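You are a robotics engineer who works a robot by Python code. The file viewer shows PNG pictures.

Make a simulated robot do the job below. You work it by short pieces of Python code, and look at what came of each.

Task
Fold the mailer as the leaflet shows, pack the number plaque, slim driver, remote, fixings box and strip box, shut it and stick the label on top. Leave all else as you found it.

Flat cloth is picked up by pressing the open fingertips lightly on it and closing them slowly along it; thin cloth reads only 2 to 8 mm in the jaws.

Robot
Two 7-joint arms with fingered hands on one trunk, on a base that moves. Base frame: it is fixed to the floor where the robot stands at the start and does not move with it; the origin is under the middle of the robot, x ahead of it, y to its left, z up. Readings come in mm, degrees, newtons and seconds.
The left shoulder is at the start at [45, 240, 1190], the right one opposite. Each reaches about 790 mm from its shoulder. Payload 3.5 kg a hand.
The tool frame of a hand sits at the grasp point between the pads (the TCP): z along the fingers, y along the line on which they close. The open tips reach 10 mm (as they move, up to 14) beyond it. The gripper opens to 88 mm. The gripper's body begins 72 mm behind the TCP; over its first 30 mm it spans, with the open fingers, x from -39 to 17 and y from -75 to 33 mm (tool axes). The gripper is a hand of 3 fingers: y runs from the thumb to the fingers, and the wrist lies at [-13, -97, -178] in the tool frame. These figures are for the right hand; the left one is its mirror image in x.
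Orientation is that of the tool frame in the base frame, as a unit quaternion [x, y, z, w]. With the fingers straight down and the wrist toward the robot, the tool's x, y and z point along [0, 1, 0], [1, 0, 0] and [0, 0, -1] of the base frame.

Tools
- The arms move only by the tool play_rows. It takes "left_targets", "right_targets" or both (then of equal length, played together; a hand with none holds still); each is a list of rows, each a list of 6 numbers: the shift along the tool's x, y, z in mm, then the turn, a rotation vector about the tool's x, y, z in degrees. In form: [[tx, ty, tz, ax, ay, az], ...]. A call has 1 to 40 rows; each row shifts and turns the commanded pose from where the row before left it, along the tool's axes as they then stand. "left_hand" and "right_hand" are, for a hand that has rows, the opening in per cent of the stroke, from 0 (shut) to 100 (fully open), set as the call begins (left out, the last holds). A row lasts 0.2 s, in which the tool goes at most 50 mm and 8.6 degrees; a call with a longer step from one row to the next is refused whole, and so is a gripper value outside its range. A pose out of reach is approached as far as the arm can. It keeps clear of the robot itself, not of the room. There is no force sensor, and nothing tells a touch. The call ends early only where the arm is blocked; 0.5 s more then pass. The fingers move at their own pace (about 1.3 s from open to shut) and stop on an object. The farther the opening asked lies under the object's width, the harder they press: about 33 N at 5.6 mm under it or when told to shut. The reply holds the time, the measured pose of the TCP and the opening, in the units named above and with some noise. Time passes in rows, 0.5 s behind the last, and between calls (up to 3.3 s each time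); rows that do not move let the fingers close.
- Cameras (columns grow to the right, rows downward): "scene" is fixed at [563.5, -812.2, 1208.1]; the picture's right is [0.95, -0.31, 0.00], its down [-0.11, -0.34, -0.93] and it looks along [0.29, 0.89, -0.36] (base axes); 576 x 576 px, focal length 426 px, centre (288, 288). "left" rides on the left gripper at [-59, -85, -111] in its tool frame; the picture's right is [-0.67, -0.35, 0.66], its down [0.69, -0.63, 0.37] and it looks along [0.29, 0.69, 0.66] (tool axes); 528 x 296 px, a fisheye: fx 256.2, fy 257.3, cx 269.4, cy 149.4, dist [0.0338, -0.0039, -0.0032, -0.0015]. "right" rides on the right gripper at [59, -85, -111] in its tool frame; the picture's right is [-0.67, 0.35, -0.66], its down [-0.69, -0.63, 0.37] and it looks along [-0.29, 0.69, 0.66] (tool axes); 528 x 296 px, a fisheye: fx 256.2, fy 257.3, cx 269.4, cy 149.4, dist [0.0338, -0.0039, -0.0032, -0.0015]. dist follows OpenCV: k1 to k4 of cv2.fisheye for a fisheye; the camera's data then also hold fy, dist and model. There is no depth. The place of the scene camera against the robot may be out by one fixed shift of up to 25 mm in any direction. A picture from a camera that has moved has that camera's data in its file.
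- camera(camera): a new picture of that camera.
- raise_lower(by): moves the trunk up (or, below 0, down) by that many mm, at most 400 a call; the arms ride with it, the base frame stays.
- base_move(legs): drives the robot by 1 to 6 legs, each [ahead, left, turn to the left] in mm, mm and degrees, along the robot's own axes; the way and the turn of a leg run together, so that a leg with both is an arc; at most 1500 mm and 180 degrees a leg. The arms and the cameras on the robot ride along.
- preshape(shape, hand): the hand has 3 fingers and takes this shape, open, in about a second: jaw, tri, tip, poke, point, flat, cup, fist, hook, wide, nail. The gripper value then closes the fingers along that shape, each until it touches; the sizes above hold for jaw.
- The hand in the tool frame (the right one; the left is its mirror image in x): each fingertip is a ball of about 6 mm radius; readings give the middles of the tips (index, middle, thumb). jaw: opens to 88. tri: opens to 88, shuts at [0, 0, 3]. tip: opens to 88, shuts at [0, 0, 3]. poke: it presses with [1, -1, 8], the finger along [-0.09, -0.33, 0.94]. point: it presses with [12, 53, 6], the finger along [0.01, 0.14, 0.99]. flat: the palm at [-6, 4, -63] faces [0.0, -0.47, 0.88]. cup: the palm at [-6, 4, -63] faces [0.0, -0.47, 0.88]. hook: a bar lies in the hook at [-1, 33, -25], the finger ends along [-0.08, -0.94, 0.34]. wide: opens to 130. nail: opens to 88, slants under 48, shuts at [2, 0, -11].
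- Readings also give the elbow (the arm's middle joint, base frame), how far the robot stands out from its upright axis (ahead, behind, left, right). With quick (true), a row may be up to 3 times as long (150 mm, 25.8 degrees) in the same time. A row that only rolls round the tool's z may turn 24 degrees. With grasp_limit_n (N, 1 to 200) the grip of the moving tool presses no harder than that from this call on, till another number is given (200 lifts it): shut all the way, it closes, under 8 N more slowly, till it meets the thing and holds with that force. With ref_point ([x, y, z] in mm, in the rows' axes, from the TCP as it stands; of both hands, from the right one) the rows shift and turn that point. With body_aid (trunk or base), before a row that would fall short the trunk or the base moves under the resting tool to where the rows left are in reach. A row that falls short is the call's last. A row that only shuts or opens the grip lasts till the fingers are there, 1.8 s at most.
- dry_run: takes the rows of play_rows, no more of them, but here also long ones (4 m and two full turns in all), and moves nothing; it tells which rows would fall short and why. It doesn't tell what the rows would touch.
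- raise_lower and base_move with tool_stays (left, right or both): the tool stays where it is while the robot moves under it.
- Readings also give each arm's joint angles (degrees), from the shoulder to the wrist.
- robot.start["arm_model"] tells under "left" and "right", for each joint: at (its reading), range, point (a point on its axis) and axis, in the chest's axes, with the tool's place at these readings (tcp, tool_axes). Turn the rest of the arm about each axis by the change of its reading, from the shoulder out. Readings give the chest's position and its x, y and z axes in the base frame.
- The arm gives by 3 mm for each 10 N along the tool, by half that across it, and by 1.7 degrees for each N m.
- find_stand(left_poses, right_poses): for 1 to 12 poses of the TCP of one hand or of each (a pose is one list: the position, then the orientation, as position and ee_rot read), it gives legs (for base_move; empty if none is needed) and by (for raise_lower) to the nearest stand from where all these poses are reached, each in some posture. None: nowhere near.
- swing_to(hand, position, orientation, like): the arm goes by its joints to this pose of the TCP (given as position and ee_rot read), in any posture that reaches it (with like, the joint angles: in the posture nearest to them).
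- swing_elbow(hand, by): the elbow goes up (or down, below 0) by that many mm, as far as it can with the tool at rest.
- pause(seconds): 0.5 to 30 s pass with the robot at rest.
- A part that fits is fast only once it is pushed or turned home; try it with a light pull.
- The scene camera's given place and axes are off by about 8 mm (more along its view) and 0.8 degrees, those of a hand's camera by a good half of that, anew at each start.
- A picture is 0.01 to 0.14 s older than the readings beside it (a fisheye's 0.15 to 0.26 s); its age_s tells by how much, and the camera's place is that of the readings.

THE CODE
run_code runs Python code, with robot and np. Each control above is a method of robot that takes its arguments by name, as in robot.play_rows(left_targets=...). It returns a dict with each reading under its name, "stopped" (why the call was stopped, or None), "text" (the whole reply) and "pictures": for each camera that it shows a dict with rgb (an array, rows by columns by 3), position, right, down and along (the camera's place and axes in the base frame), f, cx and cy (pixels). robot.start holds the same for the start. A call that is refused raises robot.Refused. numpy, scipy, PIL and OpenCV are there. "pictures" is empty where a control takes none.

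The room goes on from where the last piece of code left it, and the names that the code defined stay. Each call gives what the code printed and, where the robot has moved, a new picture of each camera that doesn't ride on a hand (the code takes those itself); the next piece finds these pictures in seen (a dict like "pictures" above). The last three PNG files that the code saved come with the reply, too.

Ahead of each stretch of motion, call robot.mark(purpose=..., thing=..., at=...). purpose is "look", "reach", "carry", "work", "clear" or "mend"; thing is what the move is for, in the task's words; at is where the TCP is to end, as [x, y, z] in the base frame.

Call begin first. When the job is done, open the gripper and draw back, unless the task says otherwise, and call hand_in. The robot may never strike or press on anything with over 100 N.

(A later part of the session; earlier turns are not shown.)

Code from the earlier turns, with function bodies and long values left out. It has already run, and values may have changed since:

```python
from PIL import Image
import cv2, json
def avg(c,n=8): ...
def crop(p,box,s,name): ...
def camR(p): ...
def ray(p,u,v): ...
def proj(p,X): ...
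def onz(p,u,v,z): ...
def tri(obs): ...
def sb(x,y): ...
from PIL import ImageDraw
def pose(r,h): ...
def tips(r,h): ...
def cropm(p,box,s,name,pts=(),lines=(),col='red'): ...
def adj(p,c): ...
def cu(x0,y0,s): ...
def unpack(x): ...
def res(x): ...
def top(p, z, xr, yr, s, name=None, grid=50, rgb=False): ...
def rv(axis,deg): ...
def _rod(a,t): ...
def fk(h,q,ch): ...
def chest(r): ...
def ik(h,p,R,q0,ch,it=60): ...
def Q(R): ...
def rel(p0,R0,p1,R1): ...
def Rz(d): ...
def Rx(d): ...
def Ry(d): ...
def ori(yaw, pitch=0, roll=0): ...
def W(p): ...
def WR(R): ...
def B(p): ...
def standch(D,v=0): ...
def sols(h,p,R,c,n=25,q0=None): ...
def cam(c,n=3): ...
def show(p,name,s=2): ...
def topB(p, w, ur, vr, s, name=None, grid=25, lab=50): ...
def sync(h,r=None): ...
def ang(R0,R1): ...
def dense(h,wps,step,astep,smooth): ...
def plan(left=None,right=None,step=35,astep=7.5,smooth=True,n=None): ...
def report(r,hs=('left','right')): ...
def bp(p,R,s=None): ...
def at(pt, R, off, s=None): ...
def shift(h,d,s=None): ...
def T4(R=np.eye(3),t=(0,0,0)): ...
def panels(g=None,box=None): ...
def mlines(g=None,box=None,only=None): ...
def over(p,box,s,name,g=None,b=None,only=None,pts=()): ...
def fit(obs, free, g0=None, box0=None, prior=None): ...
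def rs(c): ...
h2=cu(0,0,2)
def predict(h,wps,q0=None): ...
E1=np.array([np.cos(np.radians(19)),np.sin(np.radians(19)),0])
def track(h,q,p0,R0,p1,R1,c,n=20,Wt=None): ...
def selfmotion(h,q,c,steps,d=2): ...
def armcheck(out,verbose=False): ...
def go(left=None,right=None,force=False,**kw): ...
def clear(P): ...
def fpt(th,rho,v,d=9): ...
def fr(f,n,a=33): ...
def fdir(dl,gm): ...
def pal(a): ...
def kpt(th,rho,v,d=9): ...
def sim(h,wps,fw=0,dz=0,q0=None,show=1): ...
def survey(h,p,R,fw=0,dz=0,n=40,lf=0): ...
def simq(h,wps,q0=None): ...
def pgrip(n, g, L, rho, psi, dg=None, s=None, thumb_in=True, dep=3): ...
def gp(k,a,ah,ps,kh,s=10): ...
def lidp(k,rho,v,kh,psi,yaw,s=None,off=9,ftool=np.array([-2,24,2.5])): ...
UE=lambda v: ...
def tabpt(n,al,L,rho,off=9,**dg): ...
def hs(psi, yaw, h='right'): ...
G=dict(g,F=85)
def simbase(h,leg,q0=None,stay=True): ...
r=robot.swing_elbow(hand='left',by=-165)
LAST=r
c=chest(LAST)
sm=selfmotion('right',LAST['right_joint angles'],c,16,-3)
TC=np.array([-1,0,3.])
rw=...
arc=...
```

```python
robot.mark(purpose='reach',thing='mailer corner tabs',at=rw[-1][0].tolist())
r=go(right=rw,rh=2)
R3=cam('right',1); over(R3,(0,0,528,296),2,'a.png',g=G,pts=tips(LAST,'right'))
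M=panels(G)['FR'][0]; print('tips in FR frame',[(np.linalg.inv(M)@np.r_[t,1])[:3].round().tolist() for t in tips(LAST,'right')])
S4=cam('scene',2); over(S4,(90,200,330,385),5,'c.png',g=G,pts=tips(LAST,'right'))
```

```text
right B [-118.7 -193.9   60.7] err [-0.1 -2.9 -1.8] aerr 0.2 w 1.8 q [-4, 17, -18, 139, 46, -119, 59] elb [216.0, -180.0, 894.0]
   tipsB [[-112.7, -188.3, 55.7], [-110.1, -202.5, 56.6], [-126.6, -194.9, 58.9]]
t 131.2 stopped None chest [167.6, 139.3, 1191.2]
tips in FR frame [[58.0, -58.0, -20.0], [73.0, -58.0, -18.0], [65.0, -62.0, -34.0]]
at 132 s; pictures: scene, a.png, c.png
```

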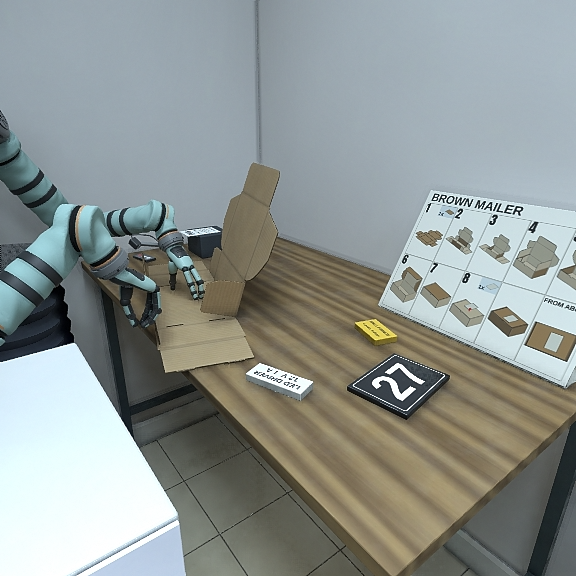

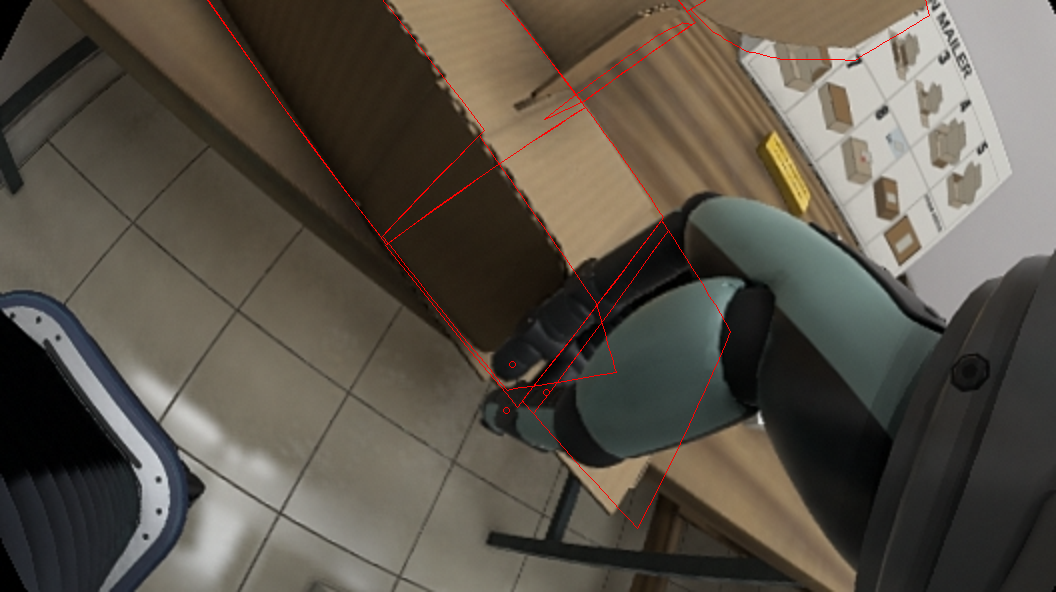

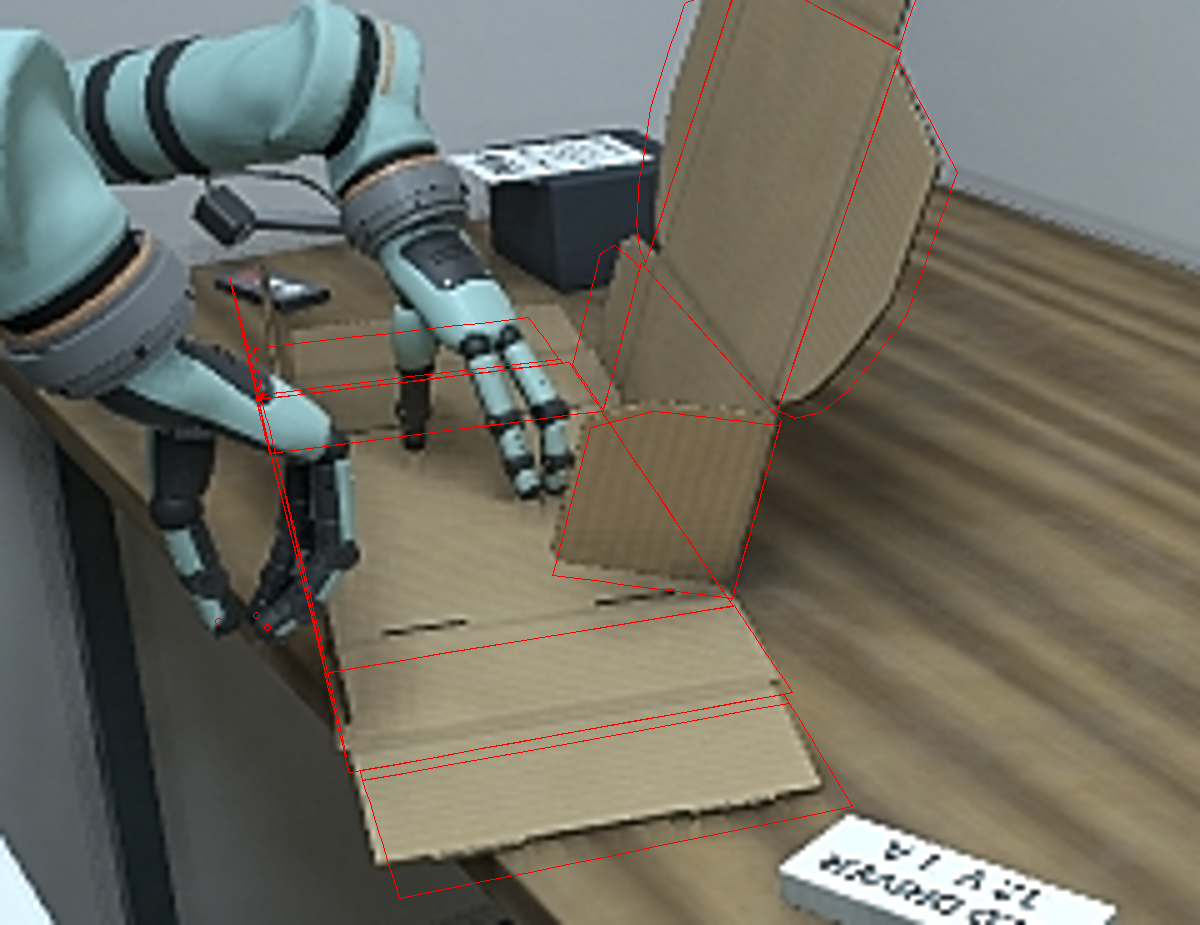

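```python
c5=cu(90,200,5)
obs=[(S4,'R3',1,*c5(380,863)),(S4,'R3',2,*c5(820,784)),(S4,'KR',1,*c5(553,557)),(S4,'KR',2,*c5(585,418)),(S4,'DR',5,*c5(941,160)),(S4,'DR',6,*c5(897,61)),(S4,'LID',(0,-122),*c5(775,405)),(S4,'FL',2,*c5(265,265)),(S4,'L3',1,*c5(560,304)),(S4,'base',(-63.5,-127.5),*c5(384,634)),(S4,'base',(63.5,-127.5),*c5(675,592)),
(R3,'KR',1,*h2(515,108)),(R3,'R3',1,*h2(612,513)),(R3,'FR',1,*h2(482,358)),(R3,'base',(88,-131),*h2(571,83))]
g,b=fit(obs,['x','y','a','K','KR','F','LID','FR'],G)
BOX=b; G=g
def hand_spheres(h,p,R,op,shape='jaw'):
    t=op/100; sx=1 if h=='right' else -1; L=lambda a,b_:np.array(a)+t*(np.array(b_)-np.array(a)); out=[]
    def cap(a,b_,ra,rb,nm,k=4):
        for s in np.linspace(0,1,k): out.append((np.array(a)*(1-s)+np.array(b_)*s,ra*(1-s)+rb*s,nm))
    for x0,x1,nm in((10,5,'index'),(-10,-9,'middle')):
        mcp=[x0,20,-66]; pip=L([x0*.5+x1*.5,31,-28],[x0*.5+x1*.5,49,-33]); dip=L([x1,18,-9],[x1,53,-11]); tip=L([x1,6,3],[x1,50,2.5])
        cap(mcp,pip,9,8,nm+'1',5);cap(pip,dip,8,7,nm+'2');cap(dip,tip,7,6.5,nm+'3',3); cap(mcp,[x0-4,-45,-115],12,17,'palm',6)
    mcp=L([0,-31,-42],[0,-44,-45]); ip=L([0,-16,-14],[0,-50,-16]); tip=L([0,-7,3],[0,-50,1])
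    cap([0,-30,-78],mcp,15,11,'thumb1');cap(mcp,ip,9,8.5,'thumb2');cap(ip,tip,8.5,7,'thumb3',3)
    cap([-10,-72,-142],[-13,-97,-178],42,50,'wrist',2); cap([20,-85,-135],[59,-85,-111],10,22,'camera',3)
    return [(p+R@(c*[sx,1,1]),r_,nm) for c,r_,nm in out]
def pdist(X,M,poly):
    Mi=np.linalg.inv(M); x=X@Mi[:3,:3].T+Mi[:3,3]; q=(poly@Mi[:3,:3].T+Mi[:3,3])[:,:2].astype(np.float32)
    d2=np.array([max(0,-cv2.pointPolygonTest(q,(float(a),float(b_)),True)) for a,b_ in x[:,:2]])
    return np.hypot(d2,x[:,2]+1.3)-1.3
def gaps(h,p,R,op,g=None,skip=(),lim=8):
    S_=hand_spheres(h,p,R,op); X=np.array([s[0] for s in S_]); rr=np.array([s[1] for s in S_]); o=[]
    for n,(M,poly) in panels({**G,**(g or {})}).items():
        if n in skip: continue
        d=pdist(X,M,poly)-rr; i=d.argmin()
        if d[i]<lim: o.append(f'{n}:{S_[i][2]} {d[i]:.0f}')
    d=X[:,2]-rr-779.5; d=np.where(X@E1>500,d,99); i=d.argmin()
    if d[i]<lim: o.append(f'table:{S_[i][2]} {d[i]:.0f}')
    return o
def pathgaps(h,wps,op,g=None,skip=(),lim=8,**kw):
    out,N=plan(**{h:wps},n=kw.get('n',None),step=kw.get('step',15))
    for i,(p,R) in enumerate(zip(out[h][1],out[h][2])):
        o=gaps(h,p,R,op,g,skip,lim)
        if o: print(i,B(p).round(),o)
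print(gaps('right',*pose(LAST,'right'),2),gaps('left',*pose(LAST,'left'),100)); report(LAST)
def drawhand(p,box,s,name,hs_):
    im=Image.open(name); d=ImageDraw.Draw(im)
    for c,r_,nm in hs_:
        u=(proj(p,c)-box[:2])*s; k=r_*p['f']/np.linalg.norm(c-p['position'])*s/max(0.5,(ray(p,*proj(p,c))@p['along'])); d.ellipse([u[0]-k,u[1]-k,u[0]+k,u[1]+k],outline='yellow')
    im.save(name)
over(S4,(70,200,310,385),5,'c.png',g=G); drawhand(S4,(70,200,310,385),5,'c.png',hand_spheres('right',*pose(LAST,'right'),2)+hand_spheres('left',*pose(LAST,'left'),100))
```

```text
res [-0.3, 1.8, 1.9, 1.5, -0.9, 3.2, -1.9, 1.8, 0.4, 1.5, -0.6, -0.7, -2.7, -0.4, 0.1, 1.5, -1.2, 0.9, -0.2, 0.8, -0.2, 0.7, 3.4, -3.3, 0.4, -0.2, -1.7, -1.7, 0.9, 1.8]
{'K': np.float64(76.3), 'KR': np.float64(89.2), 'F': np.float64(88.7), 'LID': np.float64(-9.3), 'FR': np.float64(0.7)} [606.4 206.  782. ] 2.26 {}
['FR:index2 -5'] ['base:thumb3 -0', 'table:thumb3 2']
left B [-5.6 42.4  8.9] err [-0.4  1.7  4.9] aerr 1.3 w 80.3 q [27, 25, -32, 99, 69, -77, -1] elb [313.0, 492.0, 936.0]
   tipsB [[15.2, -2.1, 8.3], [28.2, 4.4, 7.2], [-31.1, 86.9, 6.6]]
right B [-117.8 -214.7   60.7] err [-0.  -2.9 -1.8] aerr 0.2 w 1.8 q [-4, 17, -18, 139, 46, -119, 59] elb [216.0, -180.0, 894.0]
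   tipsB [[-112.1, -208.9, 55.7], [-108.9, -223.1, 56.6], [-125.7, -216.1, 58.9]]
t 131.2 stopped None chest [167.6, 139.3, 1191.2]
at 132 s; pictures: c.png
```

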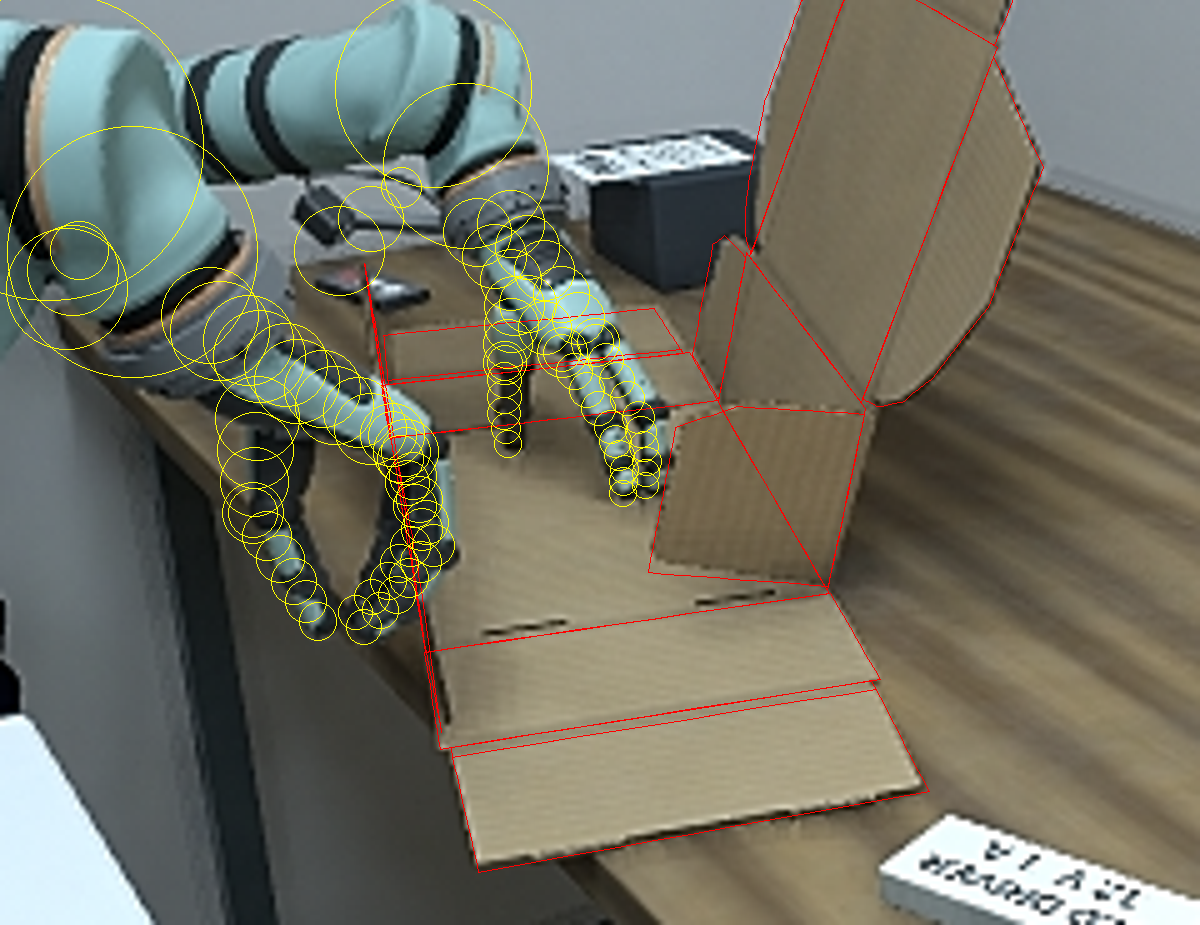

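```python
_hs0=hand_spheres
def hand_spheres(h,p,R,op):
    o=[]
    for c,r_,nm in _hs0(h,p,R,op):
        if nm[:-1] in('index','middle') and nm[-1] in '12': c=c+R@[0,3,0]
        if nm=='camera': c=c+R@[0,-5,-8]
        o.append((c,r_,nm))
    return o
def mingap(h,pR,op,n,g):
    S_=hand_spheres(h,pR[0],pR[1],op); M,poly=panels({**G,**g})[n]
    return (pdist(np.array([s[0] for s in S_]),M,poly)-np.array([s[1] for s in S_])).min()
def touch(h,f,op,n,g,hi=60,gap=0):
    for of in np.arange(hi,-10,-1.):
        if mingap(h,f(of),op,n,g)<=gap: return of
    return None
arc=[]
for a,L,yw,pt,ro in((0,56,8,2,0),(15,56,8,4,0),(35,56,8,5,3),(60,56,8,5,7),(90,56,5,5,12),(112,56,0,5,15),(130,56,-5,5,15)):
    f=lambda of: at(tabpt('FR',a,L,56,of,F=88),ori(yw,pt,ro),TC,14)
    of=touch('right',f,2,'FR',dict(FR=a,F=88)); arc.append(f(of)); print(a,of,B(arc[-1][0]).round(),gaps('right',*f(of)[:2],2,dict(FR=a,F=88)))
pre=[shift('right',[-16,-4,0],12),(arc[0][0]+Rz(BOX['a'])@[-7,-8,0],arc[0][1],15)]
pathgaps('right',pre,2)
sim('right',pre+arc,show=3)
```

```text
0 43.0 [-133. -185.   57.] ['FR:middle1 -1']
15 42.0 [-116. -194.   58.] ['FR:index1 -0']
35 38.0 [ -89. -197.   59.] ['FR:index2 -0']
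60 28.0 [ -55. -182.   60.] ['FR:index2 -1']
90 15.0 [ -34. -145.   61.] ['FR:index3 -1']
112 14.0 [ -33. -122.   61.] ['FR:thumb2 -0']
130 23.0 [ -32. -111.   61.] ['FR:thumb2 -1']
0 [-118. -212.   62.] ['FR:index2 -7']
1 [-131. -216.   62.] ['FR:index1 1']
2 [-137. -212.   62.] ['FR:index1 7']
0 [  -3.   17.  -18.  139.   46. -119.   60.] 0.0 elb [ 219. -177.  897.] cab/wall [168. 744.] wrist [-186. -237.  252.]
3 [ -11.   21.  -28.  143.   25. -101.   59.] 0.0 elb [ 175. -197.  909.] cab/wall [163. 749.] wrist [-237. -222.  234.]
6 [ -7.  22. -26. 139.  25. -96.  58.] 0.0 elb [ 197. -202.  907.] cab/wall [152. 760.] wrist [-215. -226.  228.]
9 [ -2.  23. -22. 134.  31. -92.  57.] 0.0 elb [ 230. -202.  905.] cab/wall [141. 771.] wrist [-176. -235.  227.]
12 [  4.  19. -22. 128.  32. -91.  59.] 0.0 elb [ 257. -179.  899.] cab/wall [154. 758.] wrist [-147. -218.  225.]
15 [  5.  12. -25. 125.  25. -91.  65.] 0.0 elb [ 258. -141.  891.] cab/wall [190. 722.] wrist [-143. -183.  221.]
16 [  5.   7. -27. 123.  18. -93.  69.] 0.0 elb [ 253. -115.  887.] cab/wall [216. 696.] wrist [-148. -160.  221.]
at 132 s; pictures: none, as the robot has not moved
```

```python
arc=[]
for a,L,yw,pt,ro in((0,56,8,-5,0),(15,56,8,-2,0),(35,56,8,3,3),(60,56,8,5,7),(90,56,8,5,12),(112,56,10,5,15),(130,56,14,5,15)):
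    f=lambda of: at(tabpt('FR',a,L,56,of,F=88),ori(yw,pt,ro),TC,14)
    of=touch('right',f,2,'FR',dict(FR=a,F=88)); arc.append(f(of))
pre=[shift('right',[-16,-4,0],12),(arc[0][0]+Rz(BOX['a'])@[-4,-8,0],arc[0][1],15)]
robot.mark(purpose='work',thing='mailer corner tabs',at=arc[-1][0].tolist())
r=go(right=pre+arc)
S4=cam('scene',1); over(S4,(90,200,330,385),4,'a.png',g=dict(G,FR=130))
r=go(right=[shift('right',[5,-25,0],20),shift('right',[-5,-62,0],20)])
S4=cam('scene',2); R3=cam('right',2); L3=cam('left',2)
over(S4,(90,200,330,385),4,'c.png',g=dict(G,FR=90)); over(R3,(0,0,528,296),2,'b.png',g=dict(G,FR=90))
```

```text
right B [ -40.  -106.9   59.5] err [-2.7 -1.5 -1.4] aerr 0.2 w 2.0 q [8, 16, -26, 124, 36, -87, 56] elb [276.0, -163.0, 894.0]
   tipsB [[-34.0, -99.7, 57.5], [-31.2, -111.6, 54.8], [-47.4, -107.9, 56.1]]
t 135.5 stopped None chest [167.9, 139.5, 1191.5]
right B [ -41.5 -168.9   61.2] err [ 0.7 -1.5  0.3] aerr 0.3 w 1.6 q [3, 25, -19, 127, 45, -83, 51] elb [261.0, -213.0, 910.0]
   tipsB [[-35.6, -161.7, 59.2], [-32.3, -175.3, 57.4], [-48.9, -169.9, 57.8]]
t 137.2 stopped None chest [167.7, 138.9, 1191.5]
at 138 s; pictures: scene, a.png, c.png, b.png
```

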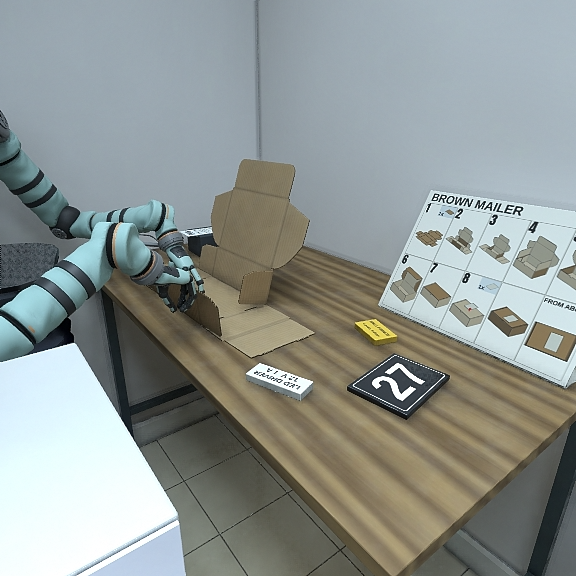

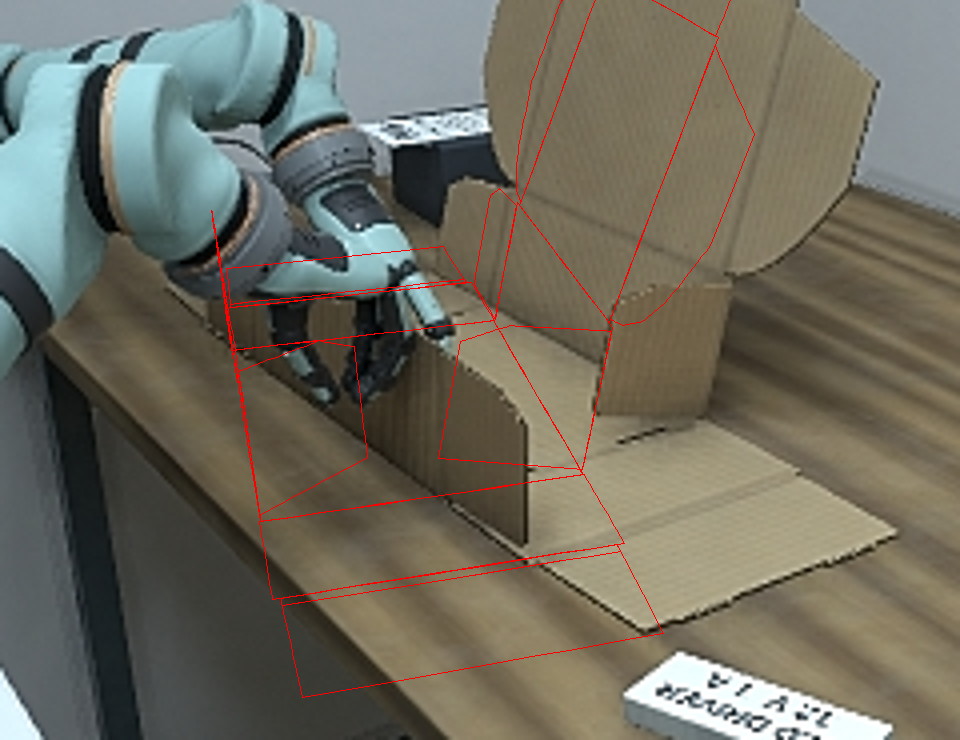

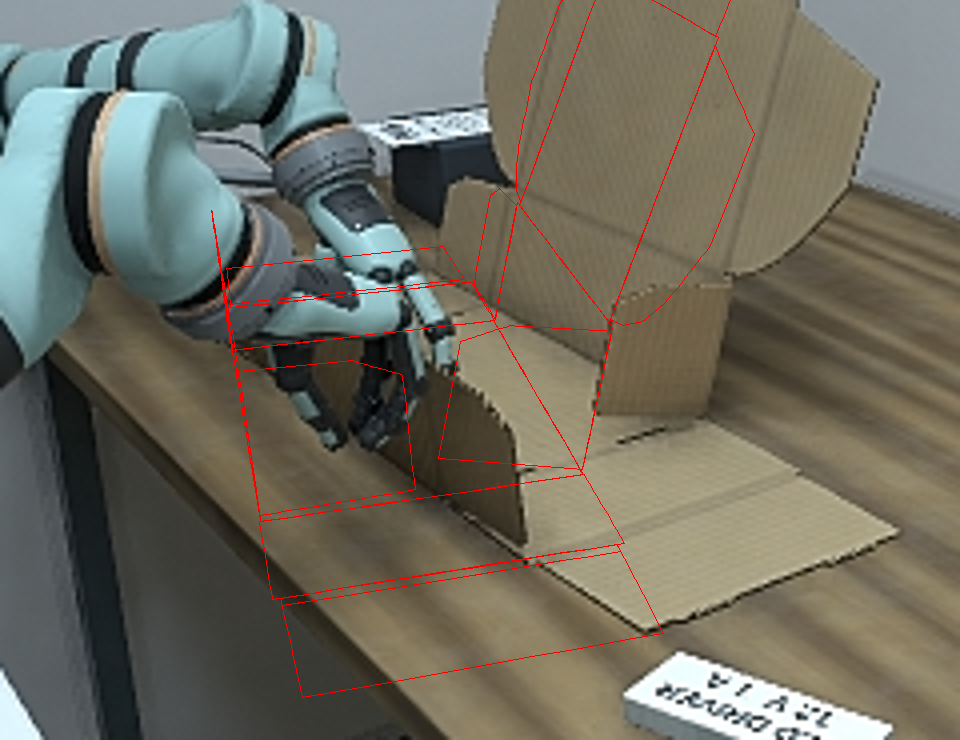

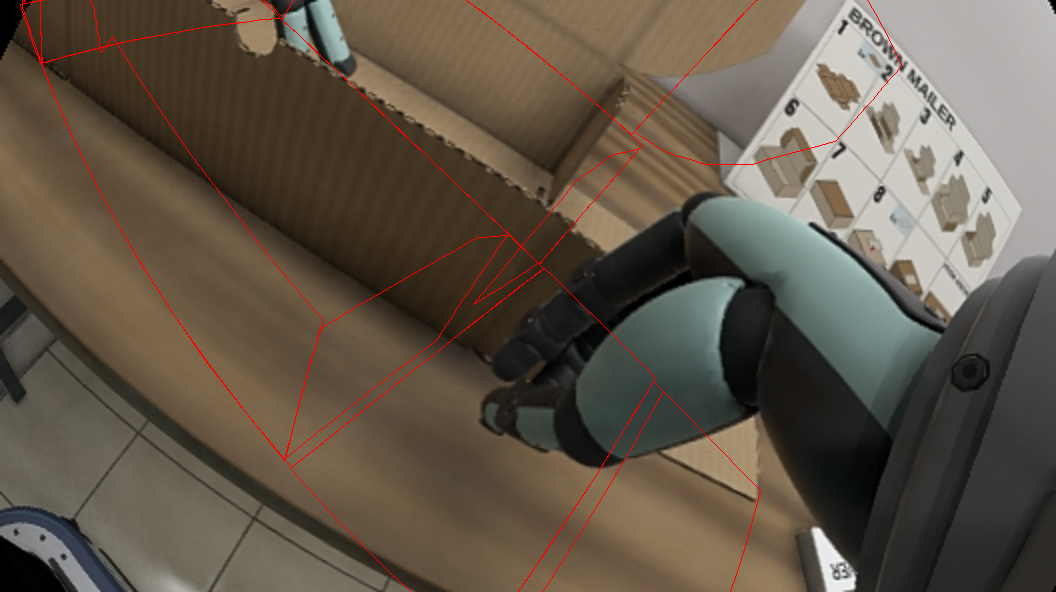

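```python
import inspect
S4=cam('scene',4); R3=cam('right',3); L3=cam('left',3)
crop(S4,(90,200,400,440),4,'s.png') if True else None
show(R3,'r.png',2); show(L3,'l.png',2)
```

```text
at 141 s; pictures: s.png, r.png, l.png
```

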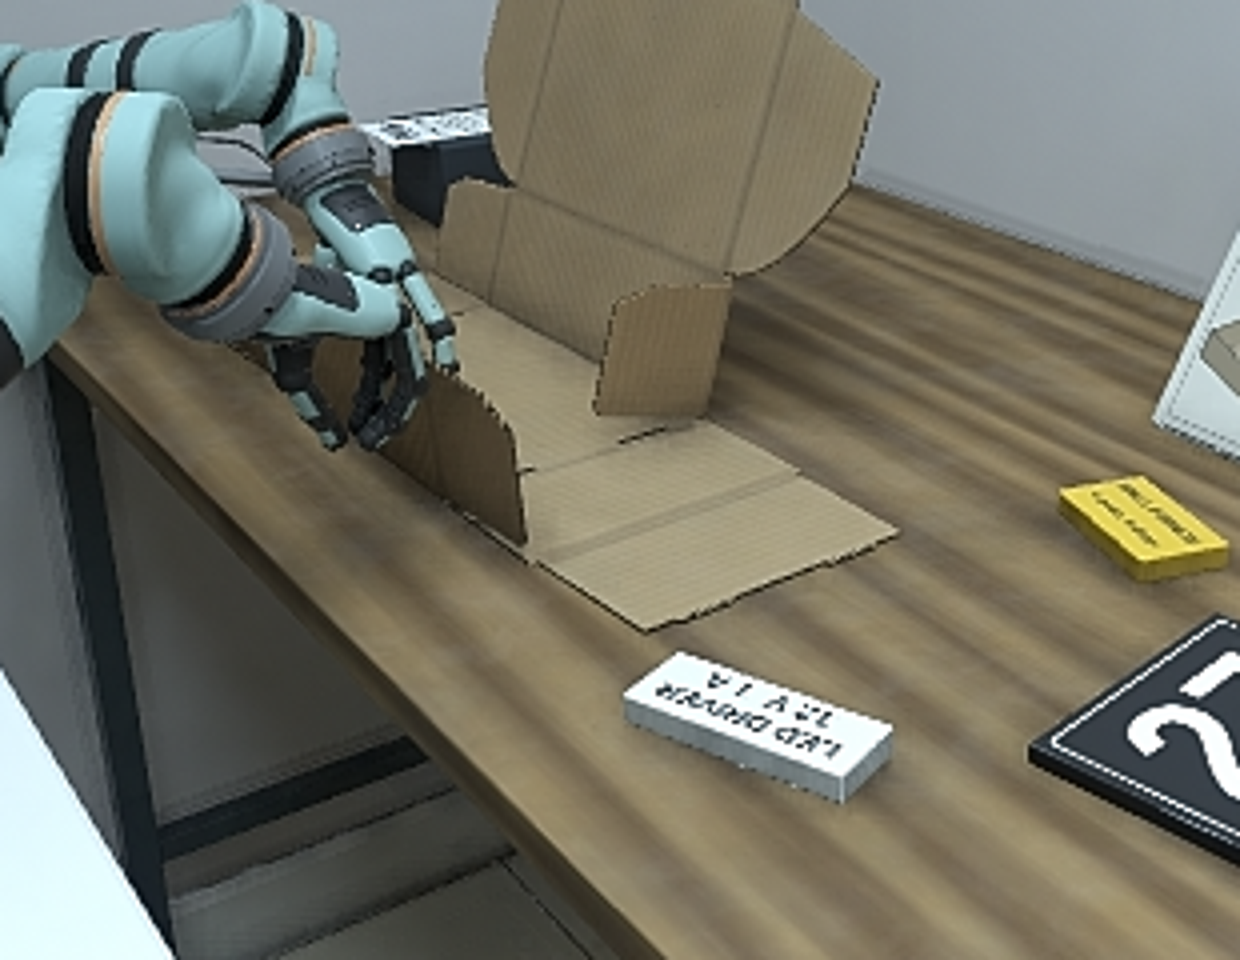

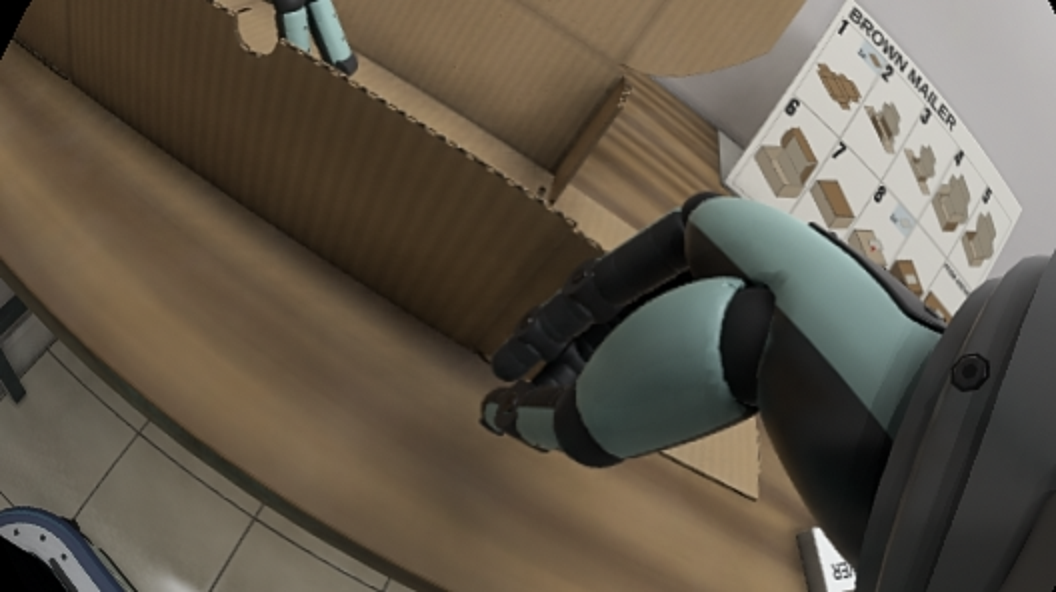

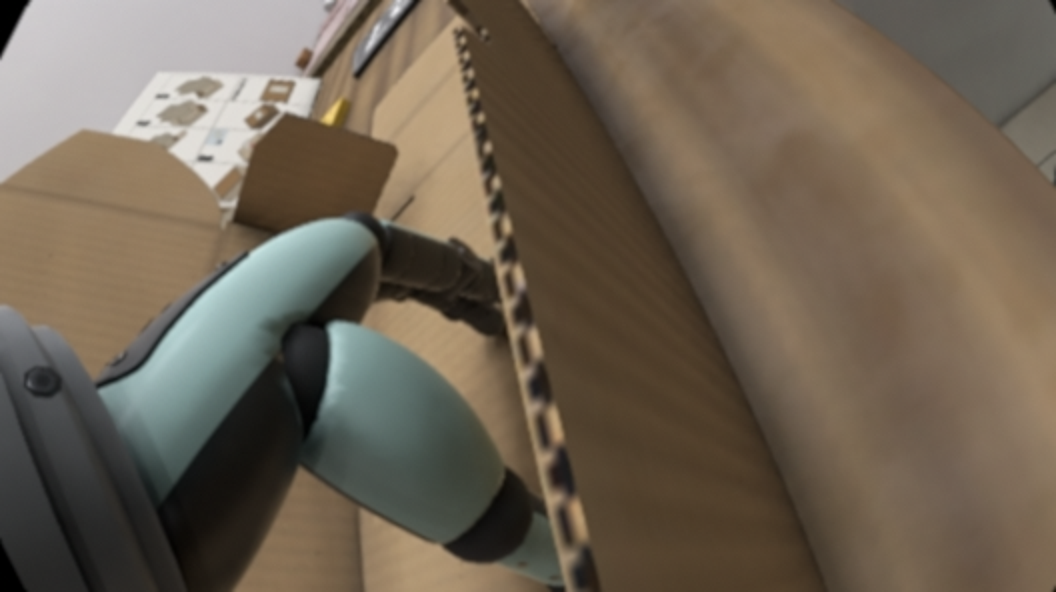

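```python
c=cu(90,200,4); c2=lambda x,y:(x/2,y/2)
b0=dict(o=np.array([635,215,782.]),a=20.)
obs=[(S4,'R3',1,*c(647,631)),(S4,'R3',2,*c(897,534)),(S4,'KR',1,*c(595,413)),(S4,'FR',1,*c(525,543)),(S4,'DR',5,*c(878,81)),(S4,'LID',(0,-122),*c(725,272)),
(S4,'base',(28,-127.5),*c(618,442)),(S4,'base',(63.5,-127.5),*c(668,429)),(R3,'R3',2,*c2(757,497)),(R3,'LID',(0,-122),*c2(622,66)),(R3,'F',4,*c2(262,53))]
g,b=fit(obs[:8]+obs[9:],['x','y','a','F','K','LID','KR','FR','DR'],G,b0)
over(S4,(90,200,400,440),4,'s.png',g=g,b=b); over(R3,(0,0,528,296),2,'r.png',g=g,b=b); over(L3,(0,0,528,296),2,'l.png',g=g,b=b)
```

```text
res [-0.7, 1.4, 2.0, 0.7, -0.5, 0.9, 1.0, 1.6, -0.0, 0.0, 0.8, 1.8, 0.7, 1.0, 0.7, 0.4, -2.2, 0.3, -0.6, -0.8]
{'F': np.float64(78.5), 'K': np.float64(74.3), 'LID': np.float64(3.4), 'KR': np.float64(91.0), 'FR': np.float64(3.5), 'DR': np.float64(-14.7)} [656.3 217.9 782. ] 20.76 {}
at 141 s; pictures: s.png, r.png, l.png
```

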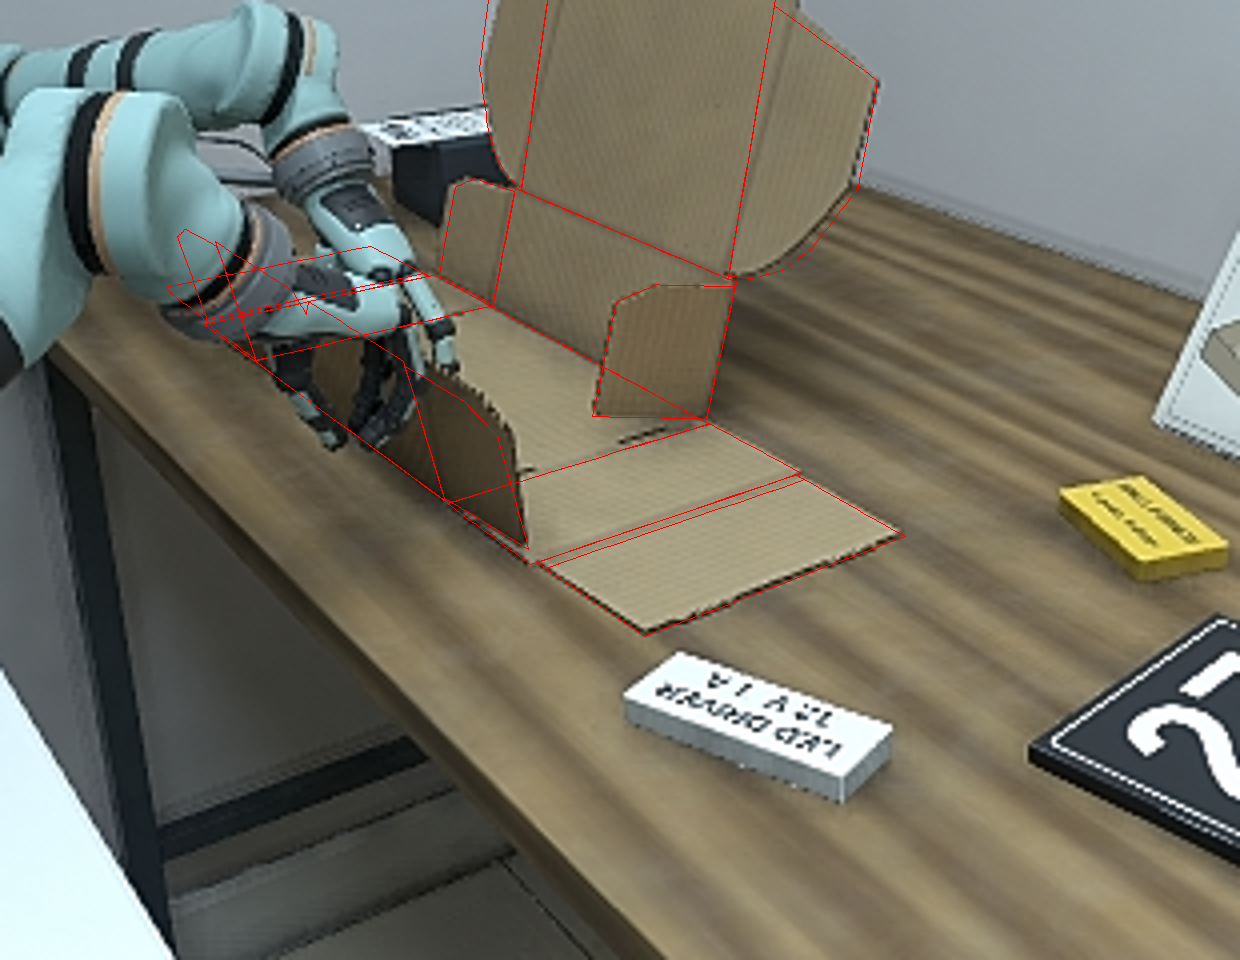

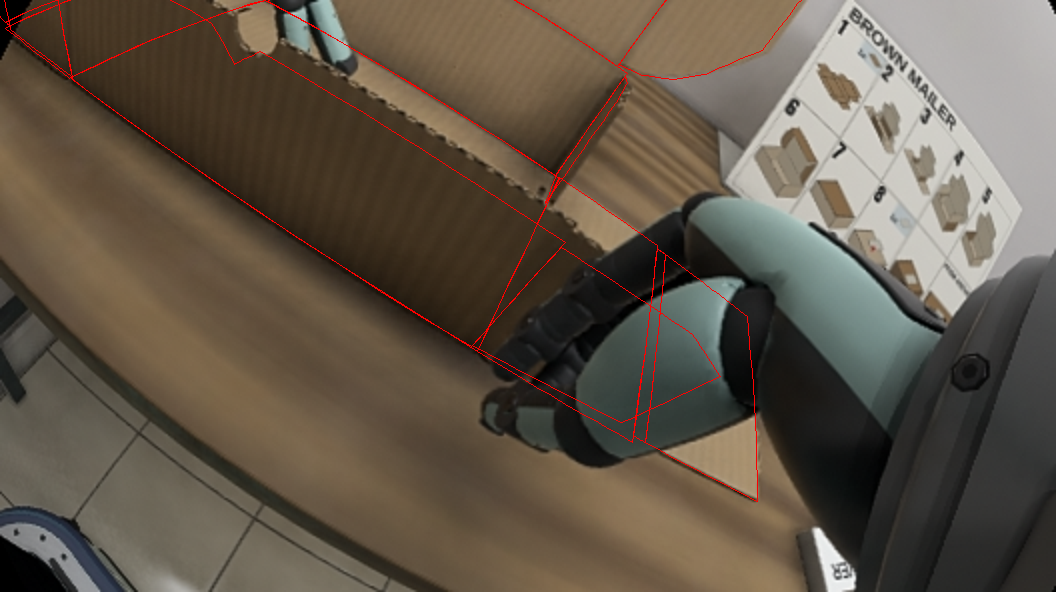

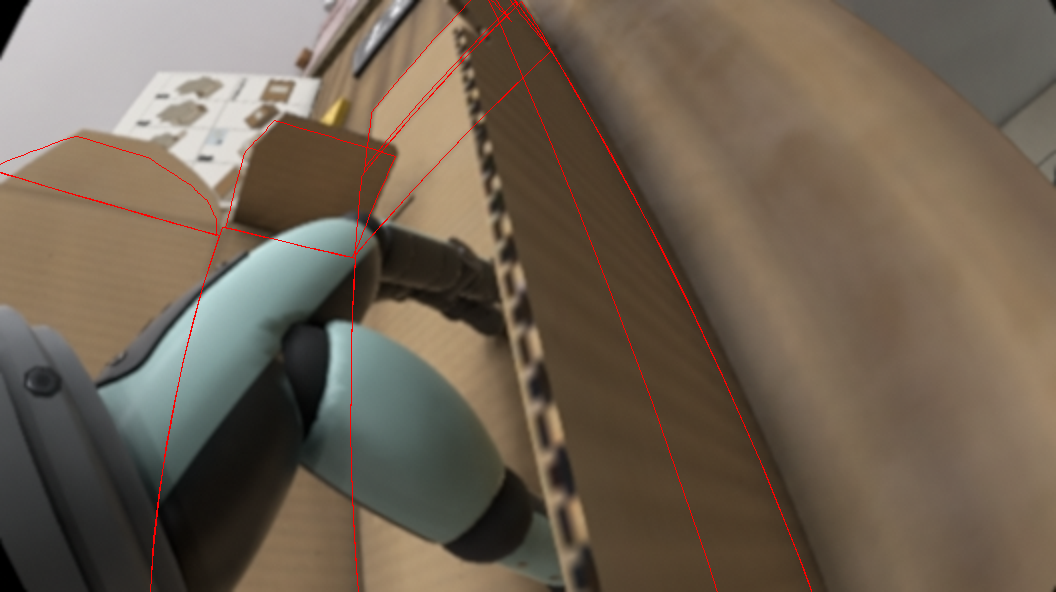

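```python
obs=[(S4,'R3',1,*c(647,631)),(S4,'R3',2,*c(897,534)),(S4,'KR',1,*c(595,413)),(S4,'FR',1,*c(525,543)),(S4,'FR',2,*c(514,433)),(S4,'DR',5,*c(878,81)),(S4,'LID',(0,-122),*c(725,272)),(S4,'LID',(130,-122),*c(785,50)),
(S4,'base',(28,-127.5),*c(618,442)),(S4,'base',(63.5,-127.5),*c(668,429)),(R3,'LID',(0,-122),*c2(622,66)),(R3,'F',3,*c2(237,14)),(R3,'F',5,*c2(281,40)),(L3,'F',3,*c2(460,30)),(R3,'base',(-87.5,130),*c2(70,79)),(L3,'KR',1,*c2(397,150)),(L3,'KR',4,*c2(236,220))]
g,b=fit(obs[:-2],['x','y','a','F','K','LID','KR','FR','DR'],G,b0)
over(S4,(90,200,400,440),4,'s.png',g=g,b=b); over(R3,(0,0,528,296),2,'r.png',g=g,b=b); over(L3,(0,0,528,296),2,'l.png',g=g,b=b)
BOX.update(b); G.update(g); report(LAST)
print(BOX['o']@E1)
```

```text
res [-24.9, -3.1, -16.3, -0.1, 1.2, -2.3, -5.2, -9.7, -8.8, -10.3, -1.0, 3.5, -2.4, 1.4, -2.1, 5.2, -9.7, -2.2, -9.0, -2.2, -16.9, -6.1, -31.3, -0.6, 81.4, 65.1, 28.8, 54.3, -4.6, -17.3]
{'F': np.float64(81.5), 'K': np.float64(63.6), 'LID': np.float64(6.7), 'KR': np.float64(63.1), 'FR': np.float64(24.3), 'DR': np.float64(-11.6)} [647.5 249.6 782. ] 15.21 {}
left B [-47.2  11.2   8.9] err [-0.1  1.6  4.9] aerr 1.3 w 79.2 q [27, 25, -32, 99, 69, -77, -2] elb [313.0, 492.0, 936.0]
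   tipsB [[-37.0, -36.9, 8.3], [-23.7, -33.6, 6.6], [-61.8, 59.4, 6.3]]
right B [-129.5 -186.5   61.2] err [ 0.4 -1.7  0.3] aerr 0.3 w 1.6 q [3, 25, -19, 127, 45, -83, 51] elb [261.0, -213.0, 910.0]
   tipsB [[-122.1, -180.8, 59.2], [-121.9, -194.8, 57.4], [-136.9, -185.9, 57.8]]
t 137.2 stopped None chest [167.7, 138.9, 1191.5]
693.4815917007296
at 141 s; pictures: s.png, r.png, l.png
```

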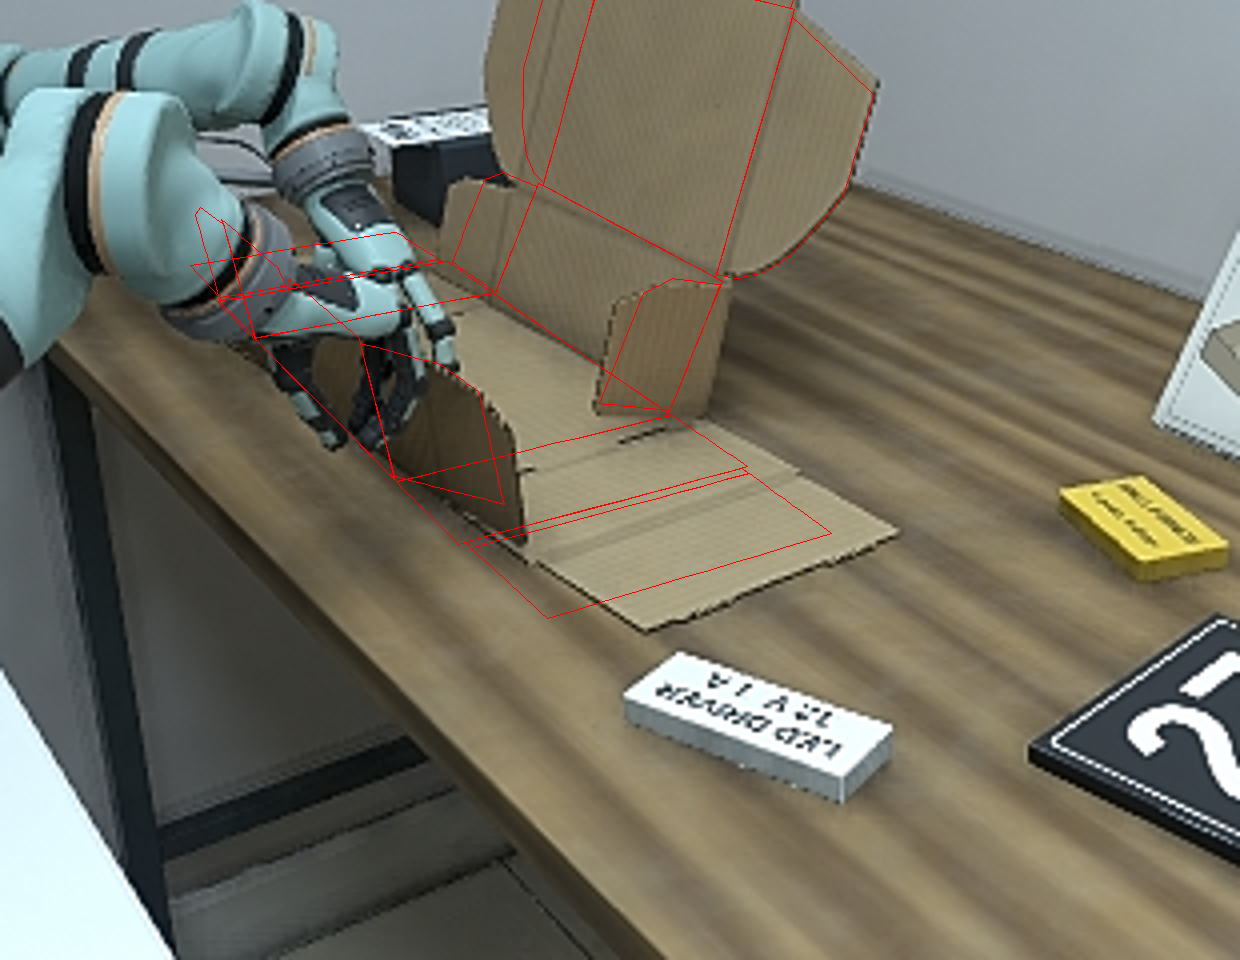

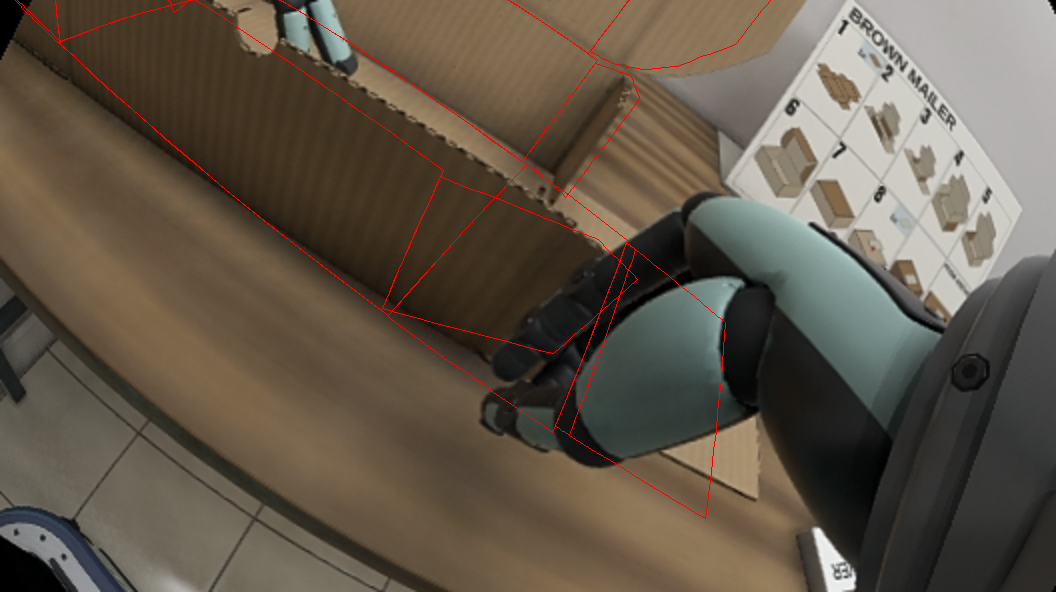

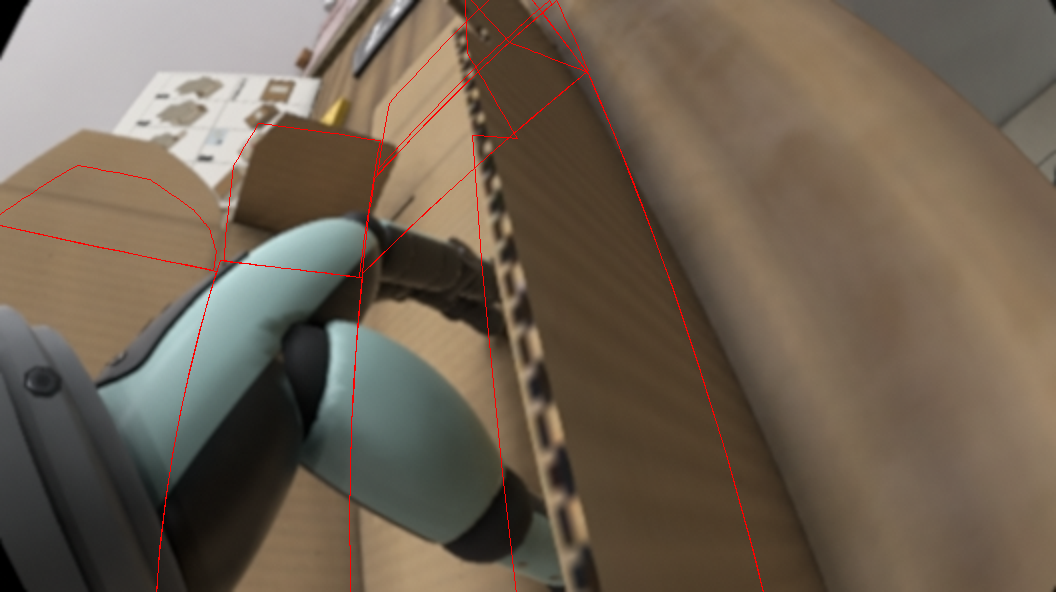

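```python
obs=[(S4,'R3',1,*c(647,631)),(S4,'R3',2,*c(897,534)),(S4,'KR',1,*c(595,413)),(S4,'FR',1,*c(525,543)),(S4,'FR',2,*c(514,433)),(S4,'DR',5,*c(878,81)),(S4,'LID',(0,-122),*c(725,272)),(S4,'LID',(130,-122),*c(785,50)),
(S4,'base',(28,-127.5),*c(618,442)),(S4,'base',(63.5,-127.5),*c(668,429)),(R3,'LID',(0,-122),*c2(622,66)),(R3,'F',2,*c2(237,14)),(R3,'F',4,*c2(281,40)),(L3,'F',2,*c2(460,30)),(R3,'base',(-87.5,130),*c2(70,79)),(L3,'KR',1,*c2(397,150))]
g,b=fit(obs,['x','y','a','F','K','LID','KR','FR','DR'],G,b0)
over(S4,(90,200,400,440),4,'s.png',g=g,b=b); over(R3,(0,0,528,296),2,'r.png',g=g,b=b); over(L3,(0,0,528,296),2,'l.png',g=g,b=b)
BOX.update(b); G.update(g); report(LAST)
print(BOX['o']@E1)
```

```text
res [-0.7, 1.3, 1.9, 0.6, 0.6, 1.5, 1.2, 1.7, -0.6, -0.4, -0.2, 0.6, 0.7, 1.8, -1.0, 3.9, 0.6, 0.9, 0.6, 0.4, -2.5, 0.2, -3.4, -0.4, -1.2, 0.3, -5.0, -2.9, 1.3, 0.8, -0.6, 0.8]
{'F': np.float64(84.6), 'K': np.float64(74.3), 'LID': np.float64(-2.3), 'KR': np.float64(87.4), 'FR': np.float64(3.8), 'DR': np.float64(-3.5)} [655.9 218.  782. ] 20.83 {}
left B [-42.5  48.3   8.9] err [0.  1.6 4.9] aerr 1.3 w 79.2 q [27, 25, -32, 99, 69, -77, -2] elb [313.0, 492.0, 936.0]
   tipsB [[-37.0, -0.6, 8.3], [-23.5, 1.4, 6.6], [-52.3, 97.7, 6.3]]
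right B [-143.8 -140.5   61.2] err [ 0.2 -1.7  0.3] aerr 0.3 w 1.6 q [3, 25, -19, 127, 45, -83, 51] elb [261.0, -213.0, 910.0]
   tipsB [[-135.9, -135.5, 59.2], [-137.1, -149.5, 57.4], [-151.1, -139.1, 57.8]]
t 137.2 stopped None chest [167.7, 138.9, 1191.5]
691.1754754838767
at 141 s; pictures: s.png, r.png, l.png
```

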